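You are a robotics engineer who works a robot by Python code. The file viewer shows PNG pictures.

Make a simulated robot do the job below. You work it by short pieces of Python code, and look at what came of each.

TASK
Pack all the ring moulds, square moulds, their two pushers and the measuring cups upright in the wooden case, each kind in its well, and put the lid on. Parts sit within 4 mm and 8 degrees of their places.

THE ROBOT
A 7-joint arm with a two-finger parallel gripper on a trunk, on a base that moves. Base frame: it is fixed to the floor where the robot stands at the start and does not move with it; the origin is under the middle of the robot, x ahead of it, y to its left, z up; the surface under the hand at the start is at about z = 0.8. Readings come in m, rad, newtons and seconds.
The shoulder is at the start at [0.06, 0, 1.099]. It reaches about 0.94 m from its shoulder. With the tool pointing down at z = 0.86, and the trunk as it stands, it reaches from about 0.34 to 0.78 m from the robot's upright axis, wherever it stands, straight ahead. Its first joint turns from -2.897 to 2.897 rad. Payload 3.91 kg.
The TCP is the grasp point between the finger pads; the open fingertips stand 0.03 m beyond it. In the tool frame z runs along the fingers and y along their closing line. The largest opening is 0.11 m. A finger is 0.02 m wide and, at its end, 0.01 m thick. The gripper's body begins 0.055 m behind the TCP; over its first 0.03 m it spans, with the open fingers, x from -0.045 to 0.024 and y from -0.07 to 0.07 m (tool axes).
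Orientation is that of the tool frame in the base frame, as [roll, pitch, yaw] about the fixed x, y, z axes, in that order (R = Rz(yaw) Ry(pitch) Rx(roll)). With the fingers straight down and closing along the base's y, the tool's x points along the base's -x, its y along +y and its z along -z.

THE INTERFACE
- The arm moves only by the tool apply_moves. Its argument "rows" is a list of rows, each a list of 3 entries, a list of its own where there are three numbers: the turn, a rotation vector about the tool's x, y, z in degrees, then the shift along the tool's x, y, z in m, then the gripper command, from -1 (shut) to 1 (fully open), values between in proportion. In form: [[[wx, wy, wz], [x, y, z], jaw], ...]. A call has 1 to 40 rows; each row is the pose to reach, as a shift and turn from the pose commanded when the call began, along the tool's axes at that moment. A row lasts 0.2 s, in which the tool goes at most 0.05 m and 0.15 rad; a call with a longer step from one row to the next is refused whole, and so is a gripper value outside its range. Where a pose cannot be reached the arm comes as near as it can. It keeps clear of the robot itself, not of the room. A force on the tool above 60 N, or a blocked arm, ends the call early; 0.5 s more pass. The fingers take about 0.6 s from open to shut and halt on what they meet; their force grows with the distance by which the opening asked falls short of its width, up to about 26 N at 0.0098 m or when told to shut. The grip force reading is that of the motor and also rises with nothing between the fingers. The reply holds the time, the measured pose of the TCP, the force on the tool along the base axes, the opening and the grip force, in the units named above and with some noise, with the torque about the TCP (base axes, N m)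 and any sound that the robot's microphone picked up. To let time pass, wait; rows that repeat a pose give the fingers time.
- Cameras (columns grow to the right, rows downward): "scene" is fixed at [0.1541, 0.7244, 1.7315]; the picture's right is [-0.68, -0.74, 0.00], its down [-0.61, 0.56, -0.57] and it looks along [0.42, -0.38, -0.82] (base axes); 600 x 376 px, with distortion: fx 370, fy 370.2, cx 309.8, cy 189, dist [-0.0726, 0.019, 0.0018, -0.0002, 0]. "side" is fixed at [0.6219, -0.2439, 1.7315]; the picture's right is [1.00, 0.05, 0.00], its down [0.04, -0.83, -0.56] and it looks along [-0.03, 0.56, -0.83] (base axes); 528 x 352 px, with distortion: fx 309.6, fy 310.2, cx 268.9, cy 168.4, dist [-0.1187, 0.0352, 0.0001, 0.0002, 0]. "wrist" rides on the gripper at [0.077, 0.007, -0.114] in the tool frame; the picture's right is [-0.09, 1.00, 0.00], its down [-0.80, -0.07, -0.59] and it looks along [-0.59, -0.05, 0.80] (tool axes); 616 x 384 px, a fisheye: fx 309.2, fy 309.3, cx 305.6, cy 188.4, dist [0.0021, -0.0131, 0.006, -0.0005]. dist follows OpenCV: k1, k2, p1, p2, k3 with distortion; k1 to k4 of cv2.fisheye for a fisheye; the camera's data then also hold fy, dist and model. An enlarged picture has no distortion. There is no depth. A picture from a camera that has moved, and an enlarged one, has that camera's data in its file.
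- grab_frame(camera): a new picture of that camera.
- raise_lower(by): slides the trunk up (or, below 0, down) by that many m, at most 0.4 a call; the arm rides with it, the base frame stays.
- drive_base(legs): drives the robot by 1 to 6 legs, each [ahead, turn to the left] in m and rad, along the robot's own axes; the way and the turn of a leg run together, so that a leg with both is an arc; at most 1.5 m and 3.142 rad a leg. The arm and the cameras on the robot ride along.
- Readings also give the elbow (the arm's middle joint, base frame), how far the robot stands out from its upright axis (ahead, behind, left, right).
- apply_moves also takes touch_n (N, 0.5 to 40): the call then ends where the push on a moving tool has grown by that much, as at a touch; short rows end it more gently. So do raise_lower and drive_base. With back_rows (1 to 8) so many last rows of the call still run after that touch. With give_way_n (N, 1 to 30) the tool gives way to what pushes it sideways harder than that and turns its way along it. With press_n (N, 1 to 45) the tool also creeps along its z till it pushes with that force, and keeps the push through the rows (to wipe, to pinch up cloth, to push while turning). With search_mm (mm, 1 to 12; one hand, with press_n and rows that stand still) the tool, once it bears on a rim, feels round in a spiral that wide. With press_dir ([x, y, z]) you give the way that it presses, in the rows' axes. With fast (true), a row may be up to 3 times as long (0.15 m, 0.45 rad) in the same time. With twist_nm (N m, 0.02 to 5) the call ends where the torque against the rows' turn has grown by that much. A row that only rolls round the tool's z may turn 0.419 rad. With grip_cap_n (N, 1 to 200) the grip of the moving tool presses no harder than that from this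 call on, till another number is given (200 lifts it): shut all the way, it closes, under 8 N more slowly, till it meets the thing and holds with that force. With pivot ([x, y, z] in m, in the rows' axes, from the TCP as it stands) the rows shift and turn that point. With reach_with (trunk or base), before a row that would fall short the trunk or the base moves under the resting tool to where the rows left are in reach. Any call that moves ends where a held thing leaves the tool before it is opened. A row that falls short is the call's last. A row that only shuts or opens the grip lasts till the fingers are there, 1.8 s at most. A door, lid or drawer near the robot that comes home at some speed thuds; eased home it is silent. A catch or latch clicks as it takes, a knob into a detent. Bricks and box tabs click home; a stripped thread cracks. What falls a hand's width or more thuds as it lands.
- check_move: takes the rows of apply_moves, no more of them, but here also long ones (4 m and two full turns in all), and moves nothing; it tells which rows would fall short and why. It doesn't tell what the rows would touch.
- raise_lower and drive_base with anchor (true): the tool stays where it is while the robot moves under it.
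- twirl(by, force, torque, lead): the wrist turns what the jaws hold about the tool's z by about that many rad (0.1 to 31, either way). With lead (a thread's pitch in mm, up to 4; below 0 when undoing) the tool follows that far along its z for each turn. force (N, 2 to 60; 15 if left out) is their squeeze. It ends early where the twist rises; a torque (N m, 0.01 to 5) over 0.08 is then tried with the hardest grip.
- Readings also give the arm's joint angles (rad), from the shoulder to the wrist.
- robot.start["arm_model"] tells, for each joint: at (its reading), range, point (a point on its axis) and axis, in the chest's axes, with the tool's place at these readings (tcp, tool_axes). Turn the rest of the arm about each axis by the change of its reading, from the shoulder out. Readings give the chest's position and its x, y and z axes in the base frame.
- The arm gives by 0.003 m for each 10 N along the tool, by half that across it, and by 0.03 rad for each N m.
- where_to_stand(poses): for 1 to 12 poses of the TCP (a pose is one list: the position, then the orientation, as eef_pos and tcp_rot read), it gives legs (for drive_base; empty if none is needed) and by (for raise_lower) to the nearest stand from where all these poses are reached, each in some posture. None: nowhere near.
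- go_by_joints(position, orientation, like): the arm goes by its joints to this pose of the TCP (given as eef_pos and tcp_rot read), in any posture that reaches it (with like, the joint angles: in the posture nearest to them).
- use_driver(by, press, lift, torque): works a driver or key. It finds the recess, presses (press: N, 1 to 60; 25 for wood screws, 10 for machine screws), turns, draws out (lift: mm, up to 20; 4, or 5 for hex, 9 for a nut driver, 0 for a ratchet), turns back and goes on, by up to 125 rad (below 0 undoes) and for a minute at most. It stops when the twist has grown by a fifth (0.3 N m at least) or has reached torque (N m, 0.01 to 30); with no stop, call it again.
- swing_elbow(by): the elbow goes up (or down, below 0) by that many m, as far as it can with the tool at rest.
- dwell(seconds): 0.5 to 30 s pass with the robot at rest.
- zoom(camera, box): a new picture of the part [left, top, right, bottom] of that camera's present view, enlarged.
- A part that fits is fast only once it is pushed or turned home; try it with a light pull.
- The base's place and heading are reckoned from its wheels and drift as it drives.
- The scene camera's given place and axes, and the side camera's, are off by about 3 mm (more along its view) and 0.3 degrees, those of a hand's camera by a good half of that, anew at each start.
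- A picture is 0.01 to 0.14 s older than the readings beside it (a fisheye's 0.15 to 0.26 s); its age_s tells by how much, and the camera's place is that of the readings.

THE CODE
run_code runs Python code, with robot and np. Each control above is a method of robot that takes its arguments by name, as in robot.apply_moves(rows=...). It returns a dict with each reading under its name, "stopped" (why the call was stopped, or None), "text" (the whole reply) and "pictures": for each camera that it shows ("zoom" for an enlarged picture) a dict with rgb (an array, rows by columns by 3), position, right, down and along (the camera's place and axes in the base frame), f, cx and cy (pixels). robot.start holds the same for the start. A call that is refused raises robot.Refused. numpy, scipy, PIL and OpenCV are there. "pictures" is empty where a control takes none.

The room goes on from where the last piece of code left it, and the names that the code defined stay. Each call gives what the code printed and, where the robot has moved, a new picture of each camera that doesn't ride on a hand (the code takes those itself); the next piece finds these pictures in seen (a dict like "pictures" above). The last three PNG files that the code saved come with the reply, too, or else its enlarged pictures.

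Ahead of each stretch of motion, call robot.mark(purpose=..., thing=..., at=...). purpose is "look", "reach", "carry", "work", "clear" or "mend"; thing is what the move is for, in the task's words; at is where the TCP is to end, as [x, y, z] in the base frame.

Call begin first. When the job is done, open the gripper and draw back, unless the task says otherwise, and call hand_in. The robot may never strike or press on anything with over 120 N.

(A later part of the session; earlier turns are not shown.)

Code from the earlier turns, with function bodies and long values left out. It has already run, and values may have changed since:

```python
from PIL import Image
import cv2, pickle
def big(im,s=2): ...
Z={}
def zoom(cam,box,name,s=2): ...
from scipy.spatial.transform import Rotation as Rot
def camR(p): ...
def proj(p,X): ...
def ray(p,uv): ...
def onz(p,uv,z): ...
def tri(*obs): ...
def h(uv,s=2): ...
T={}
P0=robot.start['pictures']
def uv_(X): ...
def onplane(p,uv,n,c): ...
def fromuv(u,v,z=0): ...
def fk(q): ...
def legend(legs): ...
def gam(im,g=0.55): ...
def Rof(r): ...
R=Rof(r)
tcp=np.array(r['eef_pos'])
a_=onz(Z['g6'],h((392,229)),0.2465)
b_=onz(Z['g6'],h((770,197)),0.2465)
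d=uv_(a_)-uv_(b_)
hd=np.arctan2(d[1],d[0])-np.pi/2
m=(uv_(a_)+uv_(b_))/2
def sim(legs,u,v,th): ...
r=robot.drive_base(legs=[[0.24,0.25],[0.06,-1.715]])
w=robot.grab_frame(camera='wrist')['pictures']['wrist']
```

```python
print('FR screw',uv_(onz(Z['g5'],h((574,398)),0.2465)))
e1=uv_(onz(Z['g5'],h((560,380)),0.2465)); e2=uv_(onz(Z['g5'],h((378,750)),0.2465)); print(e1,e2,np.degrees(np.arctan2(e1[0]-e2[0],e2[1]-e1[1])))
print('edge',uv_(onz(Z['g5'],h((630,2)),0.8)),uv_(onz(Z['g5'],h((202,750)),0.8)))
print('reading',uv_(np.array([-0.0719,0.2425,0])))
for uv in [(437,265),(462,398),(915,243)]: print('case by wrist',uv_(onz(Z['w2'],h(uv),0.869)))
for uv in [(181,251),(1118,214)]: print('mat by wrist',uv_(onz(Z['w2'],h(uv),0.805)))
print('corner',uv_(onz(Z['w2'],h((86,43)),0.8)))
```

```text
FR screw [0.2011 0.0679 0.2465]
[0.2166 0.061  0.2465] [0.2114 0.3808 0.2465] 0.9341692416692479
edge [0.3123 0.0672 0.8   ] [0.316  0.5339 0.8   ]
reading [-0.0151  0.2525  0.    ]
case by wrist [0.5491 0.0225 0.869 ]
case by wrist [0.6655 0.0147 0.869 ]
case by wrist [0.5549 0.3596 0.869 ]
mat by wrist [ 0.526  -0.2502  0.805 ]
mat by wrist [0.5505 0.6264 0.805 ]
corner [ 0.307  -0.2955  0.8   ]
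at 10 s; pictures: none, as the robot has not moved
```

```python
r=robot.drive_base(legs=[[0.066,-0.018]]); print(r['text'])
p=zoom('scene',[320,230,520,376],'g5')
w=robot.grab_frame(camera='wrist')['pictures']['wrist']; Z['w3']=w; big(gam(w['rgb'],0.7)).save('w3.png')
```

```text
clock: 12.0
eef_pos: [0.472, 0.2578, 1.1319]
tcp_rot: [3.139, 0.0, -2.925]
ft_force: [-0.1, -0.3, -0.5]
wrist_torque: [-0.02, 0.0, 0.01]
grip_width: 0.1099
grasp_force: 0.0
joint angles: [-0.157, 0.164, -0.44, 1.911, 0.079, 1.082, -0.314]
elbow: [0.1454, 0.2866, 1.4633]
trunk travel left (down, up): [-0.544, 0.066]
robot x, y, heading: [-0.0092, 0.2525, 0.216]
stands out: [0.521, 0.251, 0.267, 0.258]
chest position: [-0.0077, 0.2538, 1.0986]
chest axes: [[0.9768, 0.2143, -0.0002], [-0.2143, 0.9768, 0.0], [0.0002, 0.0001, 1.0]]
at 12 s; pictures: scene, side, g5.png, w3.png
```

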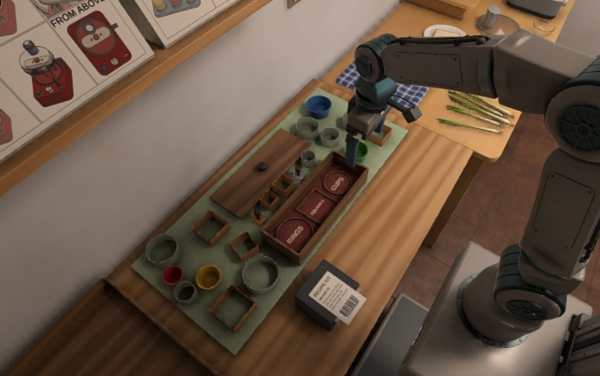

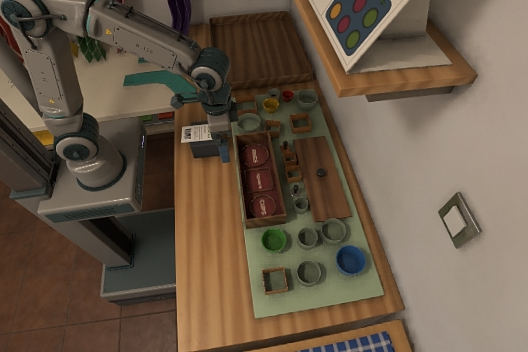

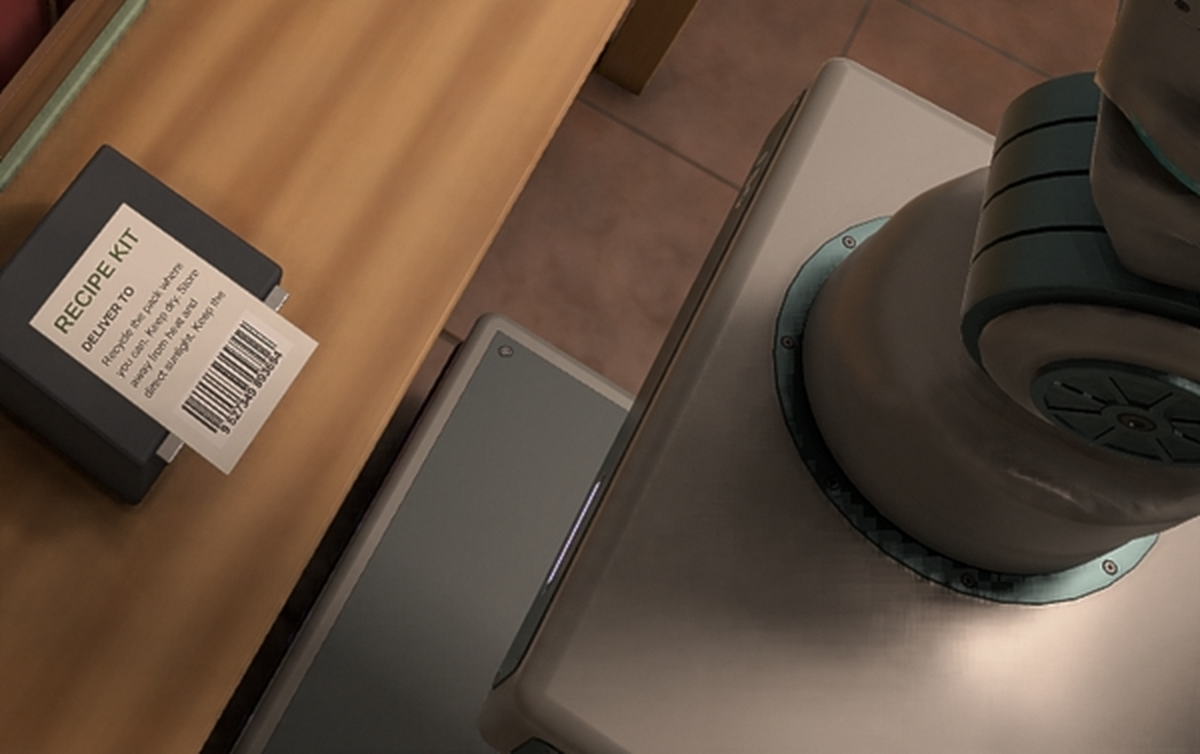

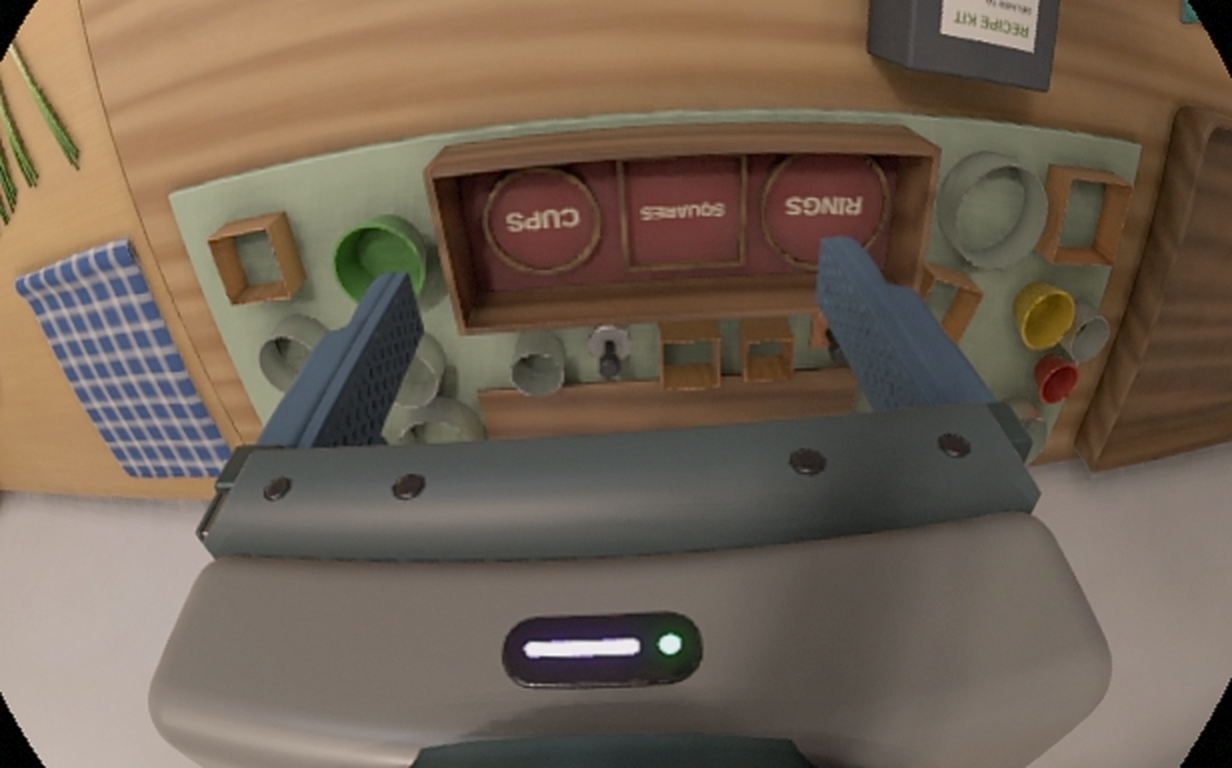

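```python
ps=[robot.grab_frame(camera='wrist') for i in range(4)]
print(ps[0].keys()); print(ps[0]['text'])
for q in ps: p=q['pictures']['wrist']; print(p['position'],p['along'],p['right'],q.get('eef_pos'),q.get('tcp_rot'))
for box in ([200,40,480,200],[250,60,353,124],[500,100,603,164]):
    q=robot.zoom(camera='wrist',box=box); p=q['pictures']['zoom']; print({a:b for a,b in p.items() if a!='rgb'},p['rgb'].shape)
```

```text
dict_keys(['stopped', 'text', 'taken', 'pictures'])
taken
[0.3955 0.2464 1.2467] [ 0.5916  0.0758 -0.8026] [-0.1275  0.9918 -0.0003] None None
[0.3955 0.2464 1.2467] [ 0.5916  0.0758 -0.8026] [-0.1275  0.9918 -0.0003] None None
[0.3955 0.2464 1.2467] [ 0.5916  0.0758 -0.8026] [-0.1275  0.9918 -0.0003] None None
[0.3955 0.2464 1.2467] [ 0.5916  0.0758 -0.8026] [-0.1275  0.9918 -0.0003] None None
{'position': array([0.3955, 0.2464, 1.2467]), 'right': array([-0.1275,  0.9918, -0.0003]), 'down': array([0.796 , 0.1025, 0.5965]), 'along': array([ 0.5916,  0.0758, -0.8026]), 'f': 567.4, 'cx': 219.8, 'cy': 464.4, 'age_s': 0.225} (616, 616, 3)
{'position': array([0.3955, 0.2464, 1.2467]), 'right': array([-0.1275,  0.9918, -0.0003]), 'down': array([0.796 , 0.1025, 0.5965]), 'along': array([ 0.5916,  0.0758, -0.8026]), 'f': 1725.6, 'cx': 332.8, 'cy': 874.9, 'age_s': 0.225} (616, 616, 3)
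{'position': array([0.3955, 0.2464, 1.2467]), 'right': array([-0.1275,  0.9918, -0.0003]), 'down': array([0.796 , 0.1025, 0.5965]), 'along': array([ 0.5916,  0.0758, -0.8026]), 'f': 776.4, 'cx': -566.6, 'cy': 519.1, 'age_s': 0.225} (616, 616, 3)
at 12 s; pictures: 071_zoom.png, 072_zoom.png, 073_zoom.png
```

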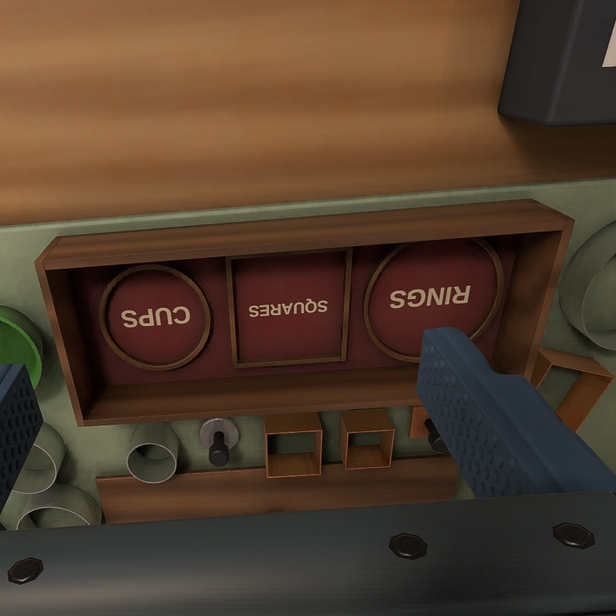

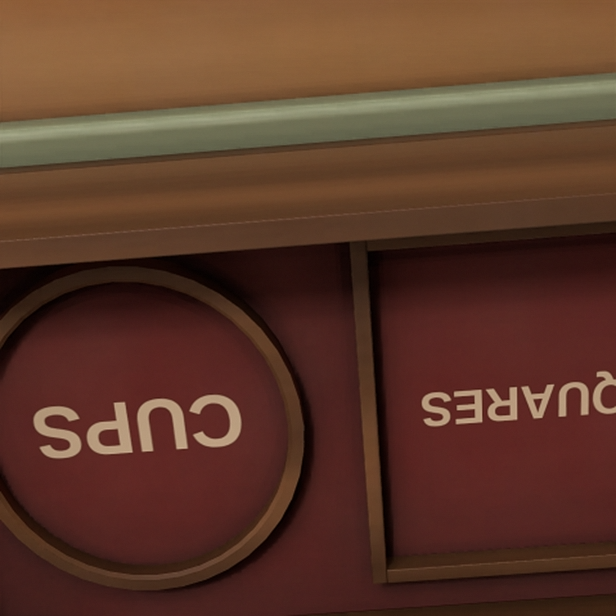

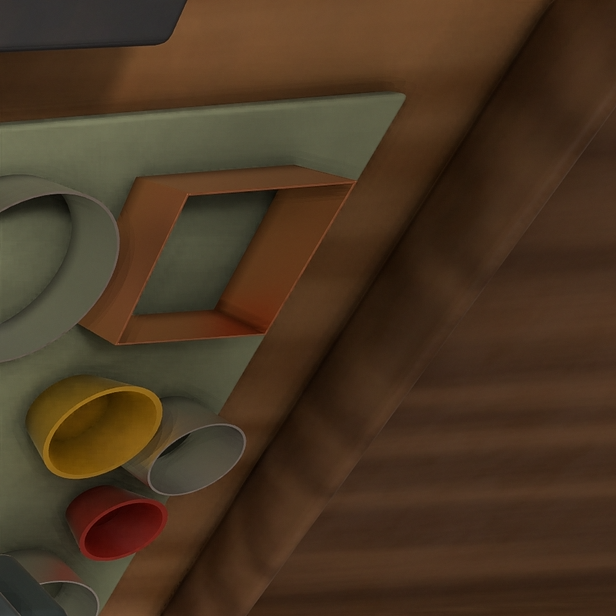

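```python
from scipy.ndimage import map_coordinates, gaussian_filter
SIZE={'scene':(600,376),'side':(528,352),'wrist':(616,384)}
LAST={'r':r}
def boxfor(p,cam,X,rad):
    X=np.array(X,float); pts=[X+rad*np.array([np.cos(t),np.sin(t),0])+np.array([0,0,dz]) for t in np.linspace(0,6.28,16) for dz in (0,-0.02)]
    uv=proj(p,np.array(pts)); lo=uv.min(0); hi=uv.max(0); W,H=SIZE[cam]
    b=[max(0,int(lo[0])-2),max(0,int(lo[1])-2),min(W,int(hi[0])+3),min(H,int(hi[1])+3)]
    return b if b[2]-b[0]>8 and b[3]-b[1]>8 else None
import os,glob
def shot(cam,X,rad,view,base=None):
    if base is None: base=P0[cam]
    b=boxfor(base,cam,X,rad)
    if b is None: return None
    p=dict(robot.zoom(camera=cam,box=b)['pictures']['zoom']); p['cam']=cam; p['view']=view
    return p
YAW=0.199
def ctr(*ks): return np.mean([T[k] for k in ks],0)
O={}
def add(n,kind,c,a,t,yaw=0,b=None): O[n]=dict(kind=kind,t=t,p=np.array([c[0],c[1],c[2],a,a if b is None else b,yaw,0,0],float))
for n,rr in dict(R1=.047,R2=.043,R3=.0385,R4=.034,R5=.030,R6=.0255,R7=.021).items(): add(n,'circ',T[n],rr,.0012)
for n,rr in dict(blue=.040,green=.0345,yel=.029,red=.0235).items(): add(n,'circ',T[n],rr,.0022)
def sq(nm,uvs,z):
    X=np.array([onz(Z[nm],h(u),z) for u in uvs]); d=X[1]-X[0]; 
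    s=np.mean([np.linalg.norm(X[i]-X[i-1]) for i in range(4)])
    return X.mean(0),s/2,(np.arctan2(d[1],d[0])-YAW+np.pi/4)%(np.pi/2)-np.pi/4+YAW
for n,nm,uvs in [('S1','s1',[(736,469),(601,623),(748,750),(879,576)]),('S2','s1',[(611,29),(502,132),(613,214),(722,104)]),('S3','s3',[(865,270),(990,329),(918,415),(791,353)]),
   ('S4','s2',[(280,550),(176,620),(243,706),(347,631)]),('S5','s2',[(495,203),(433,268),(508,310),(570,247)]),('S6','s2',[(414,298),(360,354),(421,393),(476,337)])]:
    c,a_,y_=sq(nm,uvs,0.841); add(n,'sq',c,a_,.0012,y_); print(n,c,2*a_,np.degrees(y_))
c,a_,y_=sq('s2',[(349,440),(305,479),(357,512),(398,465)],0.809); add('SP','sq',c,a_,0,y_); print(c,2*a_,y_)
add('RP','circ',onz(Z['s2'],h((590,213)),0.809),.018,0)
add('case','rect',ctr('case1','case2','case3','case4'),.0605,.008,YAW,.1665)
add('lid','rect',ctr('lid1','lid2','lid3','lid4'),.064,0,YAW,.1715)
add('wR','circ',onz(Z['d2'],h((275,203)),0.8205),.0505,.0035)
add('wC','circ',onz(Z['d2'],h((331,546)),0.8205),.043,.0035)
c,a_,y_=sq('d2',[(207,305),(376,285),(403,430),(224,453)],0.8205); add('wS','sq',c,a_-.0017,.0035,y_); print(c,2*a_,y_)
add('knob','circ',T['knob'],.012,0)
PIC=[]
wb=robot.grab_frame(camera='wrist')['pictures']['wrist']
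VIEW={'w3':dict(r=r)}
for n,o in O.items():
    rad=max(o['p'][3:5])*(1.45 if o['kind']=='sq' else 1.1)+0.012
    for cam in ('scene','side','wrist'):
        p=shot(cam,o['p'][:3],rad,'w3' if cam=='wrist' else cam,wb if cam=='wrist' else None)
        if p is not None: p['objs']=[n]; PIC.append(p)
print(len(PIC))
def sheet(ims,cols,w,name):
    ims=[cv2.resize(i,(w,int(w*i.shape[0]/i.shape[1])),interpolation=cv2.INTER_AREA if w<i.shape[1] else cv2.INTER_CUBIC) for i in ims]; H=max(i.shape[0] for i in ims)
    rows=-(-len(ims)//cols); S=np.zeros((rows*H,cols*w,3),np.uint8)
    for k,i in enumerate(ims): S[k//cols*H:k//cols*H+i.shape[0],k%cols*w:k%cols*w+w]=i
    Image.fromarray(S).save(name+'.png')
sheet([gam(p['rgb'],.8) for p in PIC if p['objs'][0] in ('RP','SP','knob')],3,520,'a')
```

```text
S1 [0.4779 0.6799 0.841 ] 0.08054138180956168 11.185265419468324
S2 [0.7015 0.592  0.841 ] 0.07088782620338947 10.356412199590403
S3 [ 0.623  -0.0192  0.841 ] 0.0632182623381309 12.180543255444366
S4 [0.5932 0.5589 0.841 ] 0.05396285897232549 -3.430234515596274
S5 [0.6743 0.351  0.841 ] 0.047275233234776594 11.512416684478794
S6 [0.6617 0.4144 0.841 ] 0.039168462687325614 11.097599163030223
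[0.644  0.4728 0.809 ] 0.030041227140436874 0.09751218051027938
[0.5595 0.3275 0.8205] 0.09133671461351427 0.18891912552173346
75
at 12 s; pictures: a.png
```

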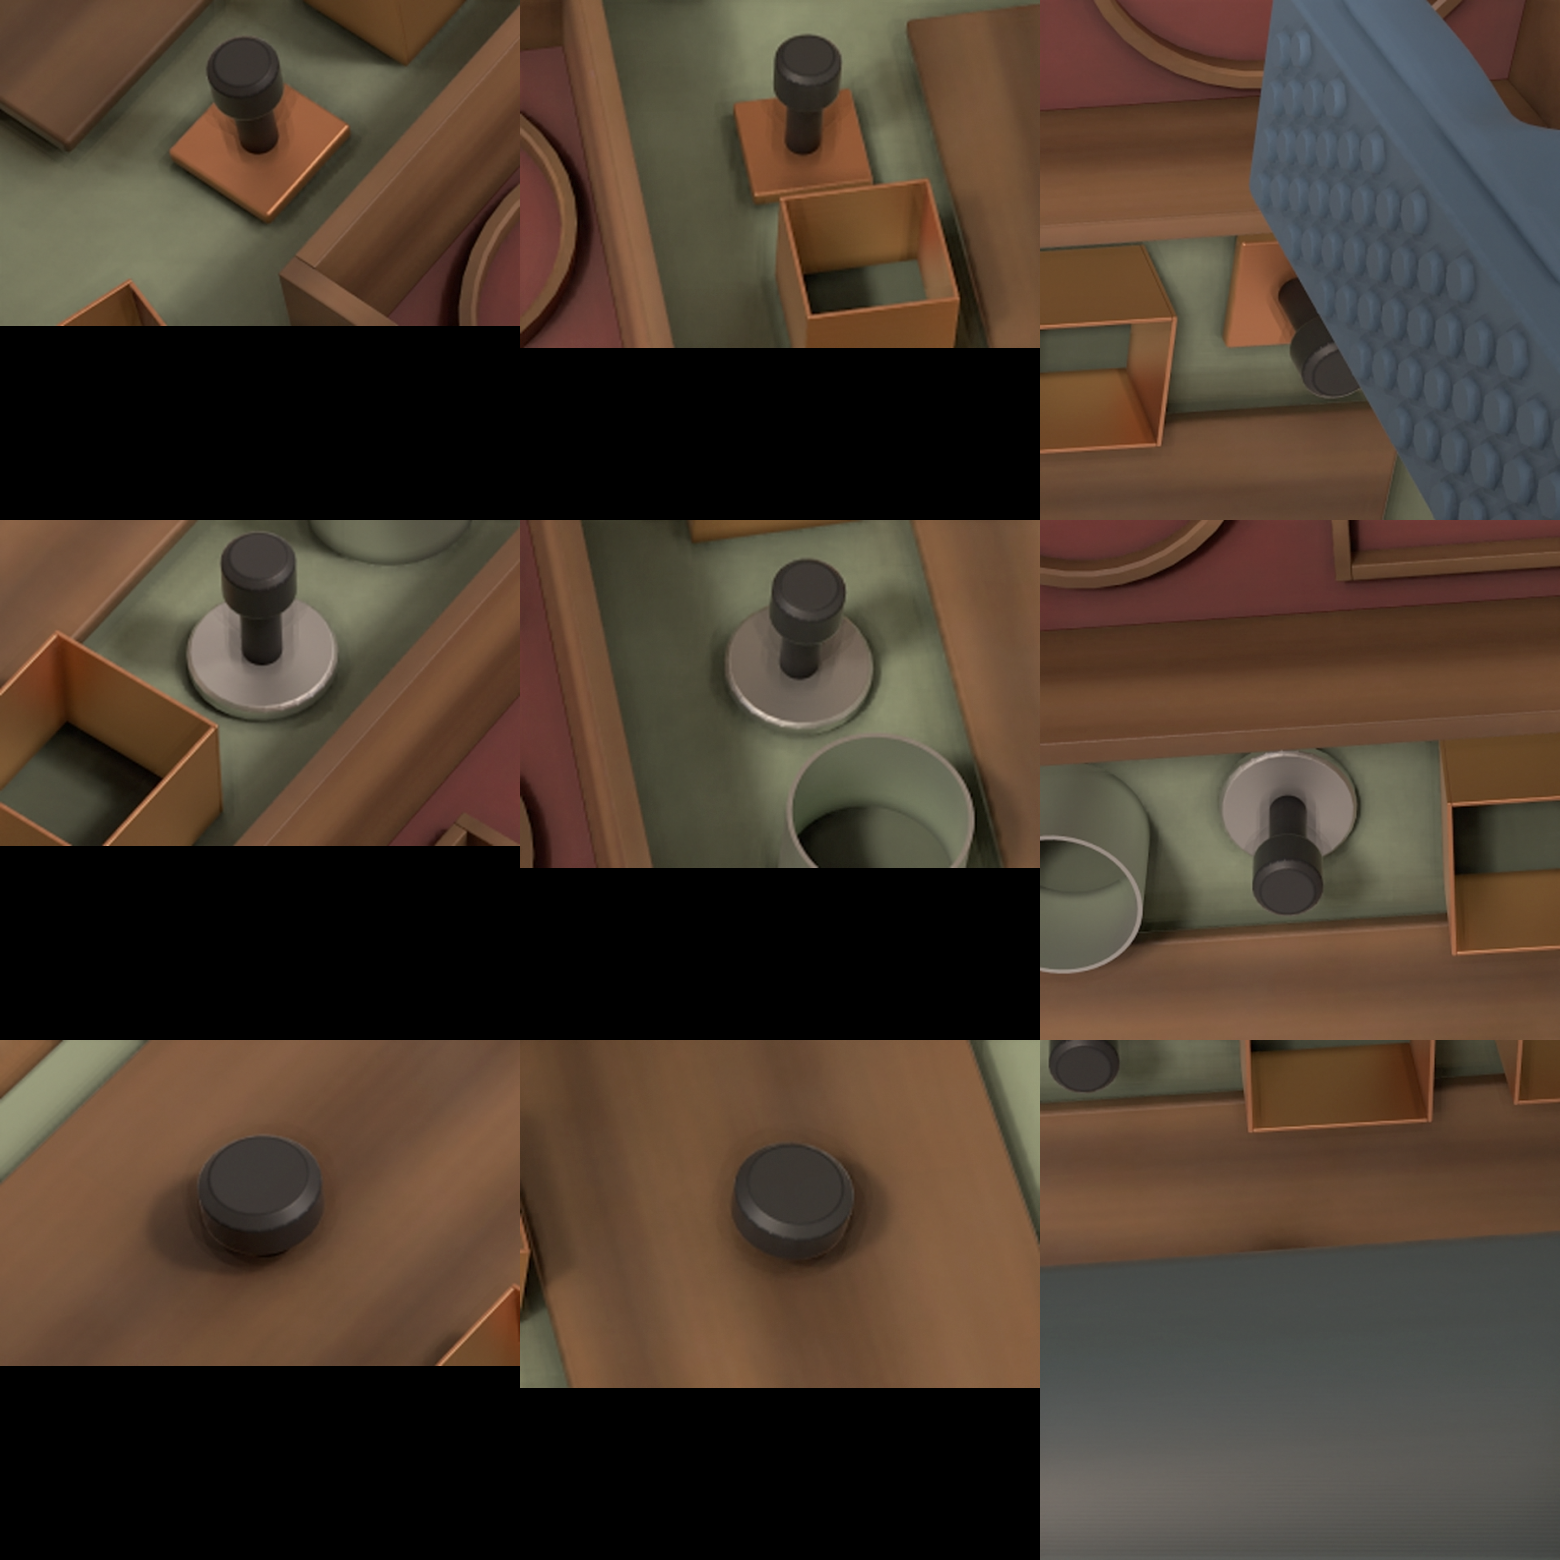

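```python
src=r'''
def curve(o,p=None,N=96):
    p=o['p'] if p is None else p
    if o['kind']=='circ':
        t=np.linspace(0,2*np.pi,N,endpoint=False); n=np.stack([np.cos(t),np.sin(t),0*t],1); L=n*p[3]; tg=np.stack([-np.sin(t),np.cos(t),0*t],1); yaw=0
    else:
        a=p[3]; b=p[3] if o['kind']=='sq' else p[4]; s=np.linspace(-.9,.9,N//4); z=0*s; e=z+1
        L=np.concatenate([np.stack(q,1) for q in [(a*e,b*s,z),(a*s,b*e,z),(-a*e,b*s,z),(a*s,-b*e,z)]])
        n=np.concatenate([np.stack(q,1) for q in [(e,z,z),(z,e,z),(-e,z,z),(z,-e,z)]]); tg=np.cross([0,0,1.],n); yaw=p[5]
    R=Rot.from_rotvec([p[6],p[7],0]).as_matrix()@Rot.from_rotvec([0,0,yaw]).as_matrix()
    return L@R.T+p[:3], n@R.T, tg@R.T
def corr(p,c=None,v=None):
    c=CAM[p['cam']] if c is None else c
    if v is None: v=VW.get(p['view'],np.zeros(6))
    R=p.get('_R')
    if R is None: R=p['_R']=camR(p)
    pos=p['position']+R.T@c[:3]; R=Rot.from_rotvec(c[3:]).as_matrix().T@R
    if p['cam']=='wrist':
        tcp=np.array(VIEW[p['view']]['r']['eef_pos']); D=Rot.from_rotvec(v[3:]).as_matrix()
        pos=tcp+D@(pos-tcp)+v[:3]; R=R@D.T
    return pos,R
def pj(p,X,pr=None):
    pos,R=corr(p) if pr is None else pr
    c=(np.atleast_2d(X)-pos)@R.T
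    return np.stack([p['f']*c[:,0]/c[:,2]+p['cx'],p['f']*c[:,1]/c[:,2]+p['cy']],1)
def cp(p):
    pos,R=corr(p); q={k:p[k] for k in p if k!='_R'}; q.update(position=pos,right=R[0],down=R[1],along=R[2]); return q
def hitbox(o,X,lo,hi):
    d=X-o; d=np.where(abs(d)<1e-9,1e-9,d); t1=(np.array(lo)-o)/d; t2=(np.array(hi)-o)/d
    tn=np.minimum(t1,t2).max(1); tf=np.maximum(t1,t2).min(1); return (tn<tf)&(tn<0.995)&(tf>0)
def visible(p,n,X):
    pos,R=corr(p); ok=np.ones(len(X),bool)
    if p['cam']=='wrist':
        r=VIEW[p['view']]['r']; Rt=Rof(r); tcp=np.array(r['eef_pos']); o=(pos-tcp)@Rt; Y=(X-tcp)@Rt; g=r['grip_width']/2
        for lo,hi in [([-.046,-.072,-.09],[.0255,.072,-.054]),([-.0115,g-.001,-.06],[.0115,g+.011,.0315]),([-.0115,-g-.011,-.06],[.0115,-g+.001,.0315]),([-.0115,g-.001,-.06],[.0115,g+.018,.006]),([-.0115,-g-.018,-.06],[.0115,-g+.001,.006])]:
            ok&=~hitbox(o,Y,lo,hi)
    if n not in('case','lid') or (n=='lid' and O['lid']['p'][2]<0.83):
        c=O['case']['p']; Rc=Rot.from_rotvec([0,0,c[5]]).as_matrix(); o=(pos-c[:3])@Rc; Y=(X-c[:3])@Rc; a,b=c[3],c[4]; t=.005
        for lo,hi in [([a-t,-b-t,-.07],[a+t,b+t,.001]),([-a-t,-b-t,-.07],[-a+t,b+t,.001]),([-a-t,b-t,-.07],[a+t,b+t,.001]),([-a-t,-b-t,-.07],[a+t,-b+t,.001])]:
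            ok&=~hitbox(o,Y,lo,hi)
    return ok
def gimg(p,sig):
    k='_g%.1f'%sig
    if k not in p:
        im=(p['rgb'].astype(np.float32)/255)**0.7; p[k]=cv2.GaussianBlur(im,(0,0),sig)
    return p[k]
def geom(p,n,o=None):
    o=O[n] if o is None else o; X,Nn,tg=curve(o); pr=corr(p)
    uv=pj(p,X,pr); tt=pj(p,X+1e-4*tg,pr)-uv; tt/=np.linalg.norm(tt,axis=1)[:,None]; nn=np.stack([-tt[:,1],tt[:,0]],1)
    k=((pj(p,X+1e-3*Nn,pr)-uv)*nn).sum(1); nn*=np.sign(k)[:,None]; k=abs(k)
    H,W=p['rgb'].shape[:2]; ok=visible(p,n,X)&(uv[:,0]>6)&(uv[:,0]<W-7)&(uv[:,1]>6)&(uv[:,1]<H-7)
    return X,uv,nn,tt,k,ok
def samp(im,q):
    return cv2.remap(im,q[...,0].astype(np.float32),q[...,1].astype(np.float32),cv2.INTER_LINEAR,borderMode=cv2.BORDER_REPLICATE)
def escore(p,o,q,nn,tt,k,sig):
    im=gimg(p,sig); w=np.maximum(k*o['t']*1000,2.4*sig)[:,None,None]/2 if o['t']>0 else 0
    N=nn[:,None]; Tt=tt[:,None]
    def G(q):
        return np.linalg.norm(sum(samp(im,q+.7*N+j*Tt)-samp(im,q-.7*N+j*Tt) for j in(-1.5,0,1.5)),axis=-1)
    if o['t']==0: return np.sqrt(G(q))
    a,b=G(q+w*N),G(q-w*N); return (np.sqrt(a)+np.sqrt(b))/2
def coarse(p,n,rng=0.010):
    o=O[n]; X,uv,nn,tt,k,ok=geom(p,n)
    if ok.sum()<20: return None,0
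    s=p['f']/np.linalg.norm(X.mean(0)-p['position']); st=max(1.,s*0.0003); g=np.arange(-rng*s,rng*s+.1,st); D=np.stack(np.meshgrid(g,g),-1).reshape(-1,2)
    S=escore(p,o,uv[ok][:,None]+D[None],nn[ok],tt[ok],k[ok],1.2).mean(0); j=S.argmax(); return D[j],S[j]/np.median(S)
def measure(p,n,rng=1.5,shift=None):
    o=O[n]; X,uv,nn,tt,k,ok=geom(p,n)
    if ok.sum()<12: return None
    if shift is not None: uv=uv+shift
    s=np.linspace(-1,1,41); Rg=np.maximum(k*rng,2.0); q=uv[:,None]+nn[:,None]*(s[None]*Rg[:,None])[...,None]
    S=escore(p,o,q,nn,tt,k,0.8); Sw=S*(1-0.25*s**2); j=Sw.argmax(1); i=np.arange(len(j))
    for _ in range(4):
        jl=np.clip(j-1,0,40); jr=np.clip(j+1,0,40); j=np.where(S[i,jl]>S[i,j],jl,np.where(S[i,jr]>S[i,j],jr,j))
    ok=ok&(j>0)&(j<40)&(S[i,j]>0.16)
    m=q[i,j]; px=p['f']/np.linalg.norm(X.mean(0)-p['position'])/1000
    sg=np.hypot(0.5,0.15*px)
    return dict(p=p,n=n,i=i[ok],m=m[ok],nn=nn[ok],sg=sg,px=px)
def resid(ob,op,c,v):
    X=curve(O[ob['n']],op)[0][ob['i']]
    return ((pj(ob['p'],X,corr(ob['p'],c,v))-ob['m'])*ob['nn']).sum(1)/ob['sg']
def freeof(n,mode):
    k=O[n]['kind']; f=[0,1]
    if k!='circ': f+=[5]
    if 'z' in mode: f+=[2]
    if 'a' in mode: f+=[3]+([4] if k=='rect' else [])
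    if 't' in mode: f+=[6,7]
    return f
def solve(obs,modes,cams=(),views=(),it=4,pri=None,ties=()):
    idx={}; k=0
    for n,m in modes.items(): f=freeof(n,m); idx['o',n]=(k,f); k+=len(f)
    for c in cams: idx['c',c]=(k,list(range(6))); k+=6
    for v in views: VW.setdefault(v,np.zeros(6)); idx['v',v]=(k,list(range(6))); k+=6
    def vec(key): return O[key[1]]['p'] if key[0]=='o' else CAM[key[1]] if key[0]=='c' else VW[key[1]]
    p0={key:vec(key).copy() for key in idx}
    for _ in range(it):
        H=np.zeros((k,k)); g=np.zeros(k)
        for ob in obs:
            if ob is None or len(ob['i'])<6: continue
            keys=[('o',ob['n']),('c',ob['p']['cam']),('v',ob['p']['view'])]
            a=[O[ob['n']]['p'].copy(),CAM[ob['p']['cam']].copy(),VW.get(ob['p']['view'],np.zeros(6)).copy()]
            r0=resid(ob,*a); J=[];cols=[]
            for j,key in enumerate(keys):
                if key not in idx: continue
                for m,f in enumerate(idx[key][1]):
                    a[j][f]+=1e-5; J.append((resid(ob,*a)-r0)/1e-5); a[j][f]-=1e-5; cols.append(idx[key][0]+m)
            if not cols: continue
            J=np.array(J).T; w=1/(1+(r0/1.2)**2)*0.12*ob.get('w',1); H[np.ix_(cols,cols)]+=J.T@(J*w[:,None]); g[cols]+=J.T@(w*r0); ob['rms']=np.median(abs(r0))*ob['sg']/ob['px']
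        for key,(s,f) in idx.items():
            x=vec(key)
            if key[0]=='o': sg=np.array([.02,.02,.01,.005,.005,.3,.1,.1]); ref=p0[key]
            elif key[0]=='c': sg=np.array([.0017,.0017,.003,.003,.003,.003]) if key[1]=='wrist' else np.array([.015]*3+[.02]*3); ref=np.zeros(6)
            else: sg=np.array([.0003]*3+[.001]*3); ref=np.zeros(6)
            if pri and key in pri: ref,sg=pri[key]
            for m,ff in enumerate(f): H[s+m,s+m]+=1/sg[ff]**2; g[s+m]+=(x[ff]-ref[ff])/sg[ff]**2
        for names,f,sg in ties:
            for n in names[1:]:
                n0=names[0]; i0=idx['o',n0][0]+idx['o',n0][1].index(f); i1=idx['o',n][0]+idx['o',n][1].index(f); d=O[n]['p'][f]-O[n0]['p'][f]
                H[i0,i0]+=1/sg**2;H[i1,i1]+=1/sg**2;H[i0,i1]-=1/sg**2;H[i1,i0]-=1/sg**2; g[i1]+=d/sg**2; g[i0]-=d/sg**2
        dx=-np.linalg.solve(H,g)
        for key,(s,f) in idx.items(): vec(key)[f]+=dx[s:s+len(f)]
    sd=np.sqrt(np.diag(np.linalg.inv(H))); return {key:sd[s:s+len(f)] for key,(s,f) in idx.items()}
def overlay(p,names=None,g=.75,s=1):
    im=gam(p['rgb'],g).copy()
    if s!=1: im=cv2.resize(im,None,fx=s,fy=s,interpolation=cv2.INTER_CUBIC)
    for n in names or p['objs']:
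        X,uv,nn,tt,k,ok=geom(p,n)
        for q,o_ in zip(uv,ok):
            if abs(q).max()<5000: cv2.circle(im,(int(round(((q[0]+.5)*s-.5)*16)),int(round(((q[1]+.5)*s-.5)*16))),14,(0,255,255) if o_ else (255,0,255),-1,cv2.LINE_AA,4)
    return im
'''
exec(src)
CAM={c:np.zeros(6) for c in SIZE}; VW={}
obs=[]
for p in PIC:
    n=p['objs'][0]; sh,q=coarse(p,n)
    if sh is None: continue
    p['q']=q; s=p['f']/np.linalg.norm(O[n]['p'][:3]-p['position'])/1000
    print(n,p['cam'],(sh/s).round(1),round(q,2),end=' | ')
    if q>1.6 and n not in('knob',): obs.append(measure(p,n,1.5,sh))
```

```text
R1 scene [1.2 0.1] 1.99 | R1 side [ 1.5 -1.7] 2.34 | R1 wrist [-0.7 -3.3] 2.23 | R2 scene [2.8 0.9] 2.27 | R2 side [ 2.2 -3.1] 2.42 | R3 scene [1.1 0.5] 3.43 | R3 side [ 3.3 -1.9] 2.32 | R3 wrist [-5.8 -0.1] 5.72 | R4 scene [2.9 1.1] 2.09 | R4 side [ 2.8 -2.3] 2.31 | R4 wrist [-7.3 -1.9] 4.77 | R5 scene [1.7 0.8] 3.53 | R5 side [ 3.3 -1.5] 2.68 | R5 wrist [-6.1 -1.6] 4.38 | R6 scene [3.2 0.8] 3.92 | R6 side [ 2.1 -1. ] 3.46 | R6 wrist [-0.1 -3.4] 2.97 | R7 scene [1.7 1.1] 3.86 | R7 side [ 3.2 -0.7] 2.72 | R7 wrist [-4.3 -1.3] 3.5 | blue scene [2.2 1. ] 2.03 | blue side [ 2.2 -1.9] 1.56 | green scene [ 2.3 -0.1] 1.78 | green side [ 0. -1.] 1.45 | green wrist [-7.  -2.5] 2.57 | yel scene [ 3.2 -1. ] 1.63 | yel side [ 1.1 -1.9] 1.91 | yel wrist [-0.7 -0.1] 1.44 | red scene [ 2.3 -0.4] 1.71 | red side [ 4. -1.] 1.97 | red wrist [ 0.  -4.2] 2.28 | S1 scene [-1.3 -0.9] 2.18 | S1 side [ 6.9 -1.6] 2.86 | S1 wrist [-3.8  0.9] 2.47 | S2 scene [-0.7  0.1] 3.07 | S2 side [ 5.9 -2.1] 3.09 | S3 scene [0.2 0.2] 2.61 | S3 side [ 5.2 -3.4] 2.85 | S3 wrist [-6.4 -0.4] 4.52 | S4 scene [ 0.1 -0.5] 3.06 | S4 side [ 5.  -1.1] 3.14 | S4 wrist [-1.9 -0.7] 3.19 | S5 scene [-0.1 -0.4] 4.45 | S5 side [ 5.4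 -1.5] 3.84 | S5 wrist [-3.4  0.8] 5.09 | S6 scene [-0.1  0.2] 4.9 | S6 side [ 5.  -1.9] 3.69 | S6 wrist [-2.5  0.2] 5.06 | SP scene [-1.3  1.1] 1.8 | SP side [ 8.9 -0.7] 1.75 | SP wrist [-4.9  3.5] 2.39 | RP scene [-0.1 -0.4] 2.6 | RP side [ 5.6 -2.2] 3.13 | RP wrist [-3.1  0.8] 2.74 | case scene [-5.3 -0.6] 1.47 | case side [2. 3.] 1.56 | case wrist [-1.4  2.6] 1.55 | lid scene [1.1 0.2] 1.66 | lid side [ 1.6 -1.6] 1.74 | lid wrist [-7.2 -0.8] 1.74 | wR scene [5. 2.] 1.89 | wR side [-0.5 -1.7] 1.92 | wR wrist [-3.1 -6.4] 2.02 | wC scene [3.9 2.6] 1.66 | wC side [ 2.  -0.6] 1.97 | wC wrist [-6.7 -4.3] 2.0 | wS scene [6.3 0.2] 1.86 | wS side [-0.7  0.2] 2.19 | wS wrist [-3.1 -4.6] 1.92 | knob scene [ 2.  -0.4] 3.09 | knob side [ 2.6 -2.5] 2.36 |
at 12 s; pictures: none, as the robot has not moved
```

```python
modes={n:'za' for n in O}
MOULD=['R1','R2','R3','R4','R5','R6','R7','S1','S2','S3','S4','S5','S6']
ties=[(MOULD,2,0.0001),(['wR','wS','wC'],2,0.0001)]
tight={('c','wrist'):(np.zeros(6),np.ones(6)*1e-5)}
solve([o for o in obs if o and o['n'] in MOULD],{n:'za' for n in MOULD},['scene','side','wrist'],pri=tight,ties=ties[:1],it=6)
print(CAM)
# re-seat the other parts with the corrected cameras
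for rep in range(2):
    obs2=[]
    for p in PIC:
        n=p['objs'][0]
        if n in MOULD: continue
        sh,q=coarse(p,n,0.008 if rep==0 else 0.002)
        if sh is not None: obs2.append(measure(p,n,2.0,sh))
    solve(obs2,{n:'za' for n in O if n not in MOULD},ties=ties[1:],it=6)
for rng in (2,1.5,1,1):
    obs=[measure(p,p['objs'][0],rng) for p in PIC]
    sd=solve(obs,modes,['scene','side','wrist'],pri=tight,ties=ties)
def show(ns=None):
    for n in ns or O:
        p=O[n]['p']; print('%-5s'%n,uv_(p[:3]).round(4),'D %.1f %.1f'%(2000*p[3]+1000*O[n]['t'],2000*p[4]+1000*O[n]['t']),'yaw %.2f'%np.degrees(p[5]),'tilt',np.degrees(p[6:]).round(1),[(ob['p']['view'],round(ob.get('rms',-1),2)) for ob in obs if ob and ob['n']==n][-4:])
show(); print(CAM)
sheet([overlay(p) for p in PIC if p['objs'][0] in ('wR','wS','wC')],3,600,'a')
sheet([overlay(p) for p in PIC if p['objs'][0] in ('case','lid','green')],3,600,'b')
```

```text
{'scene': array([ 0.0058,  0.0011, -0.0028,  0.003 , -0.0032,  0.0009]), 'side': array([-0.0025,  0.0021, -0.0105, -0.0021, -0.0024, -0.0002]), 'wrist': array([0., 0., 0., 0., 0., 0.])}
R1    [0.6165 0.445  0.8422] D 92.5 95.2 yaw 0.00 tilt [0. 0.] [('scene', np.float64(0.05)), ('side', np.float64(0.07)), ('w3', np.float64(0.05))]
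R2    [0.878  0.5413 0.8422] D 84.6 87.2 yaw 0.00 tilt [0. 0.] [('scene', np.float64(0.05)), ('side', np.float64(0.04))]
R3    [ 0.811  -0.0483  0.8422] D 76.5 78.2 yaw 0.00 tilt [0. 0.] [('scene', np.float64(0.07)), ('side', np.float64(0.05)), ('w3', np.float64(0.13))]
R4    [ 0.7023 -0.1615  0.8423] D 68.6 69.2 yaw 0.00 tilt [0. 0.] [('scene', np.float64(0.08)), ('side', np.float64(0.05)), ('w3', np.float64(0.16))]
R5    [ 0.7259 -0.0558  0.8423] D 60.3 61.2 yaw 0.00 tilt [0. 0.] [('scene', np.float64(0.04)), ('side', np.float64(0.05)), ('w3', np.float64(0.04))]
R6    [0.7426 0.5906 0.8422] D 52.2 52.2 yaw 0.00 tilt [0. 0.] [('scene', np.float64(0.05)), ('side', np.float64(0.07)), ('w3', np.float64(0.05))]
R7    [0.7329 0.0595 0.8423] D 44.3 43.2 yaw 0.00 tilt [0. 0.] [('scene', np.float64(0.09)), ('side', np.float64(0.05)), ('w3', np.float64(0.04))]
blue  [ 0.8319 -0.1515  0.8475] D 82.4 82.2 yaw 0.00 tilt [0. 0.] [('scene', np.float64(0.07)), ('side', np.float64(0.05))]
green [ 0.6204 -0.0468  0.8433] D 70.4 71.2 yaw 0.00 tilt [0. 0.] [('scene', np.float64(0.2)), ('side', np.float64(0.05)), ('w3', np.float64(0.06))]
yel   [0.7193 0.5274 0.8413] D 60.8 60.2 yaw 0.00 tilt [0. 0.] [('scene', np.float64(0.31)), ('side', np.float64(0.18)), ('w3', np.float64(0.36))]
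red   [0.8025 0.5762 0.8351] D 48.6 49.2 yaw 0.00 tilt [0. 0.] [('scene', np.float64(0.28)), ('side', np.float64(0.21)), ('w3', np.float64(0.21))]
S1    [0.619  0.5504 0.8421] D 80.5 81.7 yaw 11.69 tilt [0. 0.] [('scene', np.float64(0.15)), ('side', np.float64(0.04)), ('w3', np.float64(0.13))]
S2    [0.8171 0.4147 0.8422] D 72.5 72.1 yaw 11.68 tilt [0. 0.] [('scene', np.float64(0.05)), ('side', np.float64(0.05))]
S3    [ 0.6011 -0.1639  0.8422] D 64.5 64.4 yaw 11.62 tilt [0. 0.] [('scene', np.float64(0.21)), ('side', np.float64(0.05)), ('w3', np.float64(0.06))]
S4    [0.7032 0.4065 0.8421] D 56.3 55.2 yaw -4.85 tilt [0. 0.] [('scene', np.float64(0.05)), ('side', np.float64(0.06)), ('w3', np.float64(0.05))]
S5    [0.7358 0.1853 0.8422] D 48.3 48.5 yaw 11.65 tilt [0. 0.] [('scene', np.float64(0.04)), ('side', np.float64(0.07)), ('w3', np.float64(0.08))]
S6    [0.7375 0.2508 0.8422] D 40.3 40.4 yaw 11.66 tilt [0. 0.] [('scene', np.float64(0.09)), ('side', np.float64(0.12)), ('w3', np.float64(0.05))]
SP    [0.735  0.3118 0.8087] D 32.3 30.0 yaw 11.82 tilt [0. 0.] [('scene', np.float64(0.06)), ('side', np.float64(0.13)), ('w3', np.float64(0.2))]
RP    [0.7296 0.1202 0.8106] D 36.7 36.0 yaw 0.00 tilt [0. 0.] [('scene', np.float64(0.17)), ('side', np.float64(0.15)), ('w3', np.float64(0.15))]
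case  [0.6188 0.1919 0.8699] D 130.7 341.2 yaw 11.70 tilt [0. 0.] [('scene', np.float64(0.28)), ('side', np.float64(0.12)), ('w3', np.float64(0.25))]
lid   [0.8303 0.1688 0.8193] D 128.6 345.4 yaw 11.92 tilt [0. 0.] [('scene', np.float64(0.19)), ('side', np.float64(0.22)), ('w3', np.float64(0.2))]
wR    [0.6148 0.2962 0.8231] D 104.7 104.5 yaw 0.00 tilt [0. 0.] [('scene', np.float64(0.24)), ('side', np.float64(0.12)), ('w3', np.float64(0.1))]
wC    [0.61   0.0836 0.8231] D 90.7 89.5 yaw 0.00 tilt [0. 0.] [('scene', np.float64(0.15)), ('side', np.float64(0.28)), ('w3', np.float64(0.26))]
wS    [0.6157 0.1865 0.8231] D 92.1 91.4 yaw 11.66 tilt [0. 0.] [('scene', np.float64(0.04)), ('side', np.float64(0.05)), ('w3', np.float64(0.05))]
knob  [0.8302 0.1687 0.842 ] D 24.1 24.0 yaw 0.00 tilt [0. 0.] [('scene', np.float64(0.13)), ('side', np.float64(0.17))]
{'scene': array([ 0.0066,  0.0011, -0.0013,  0.0032, -0.0035,  0.0012]), 'side': array([-0.0035,  0.0018, -0.0087, -0.002 , -0.0019, -0.0005]), 'wrist': array([ 0., -0.,  0.,  0.,  0.,  0.])}
at 12 s; pictures: a.png, b.png
```

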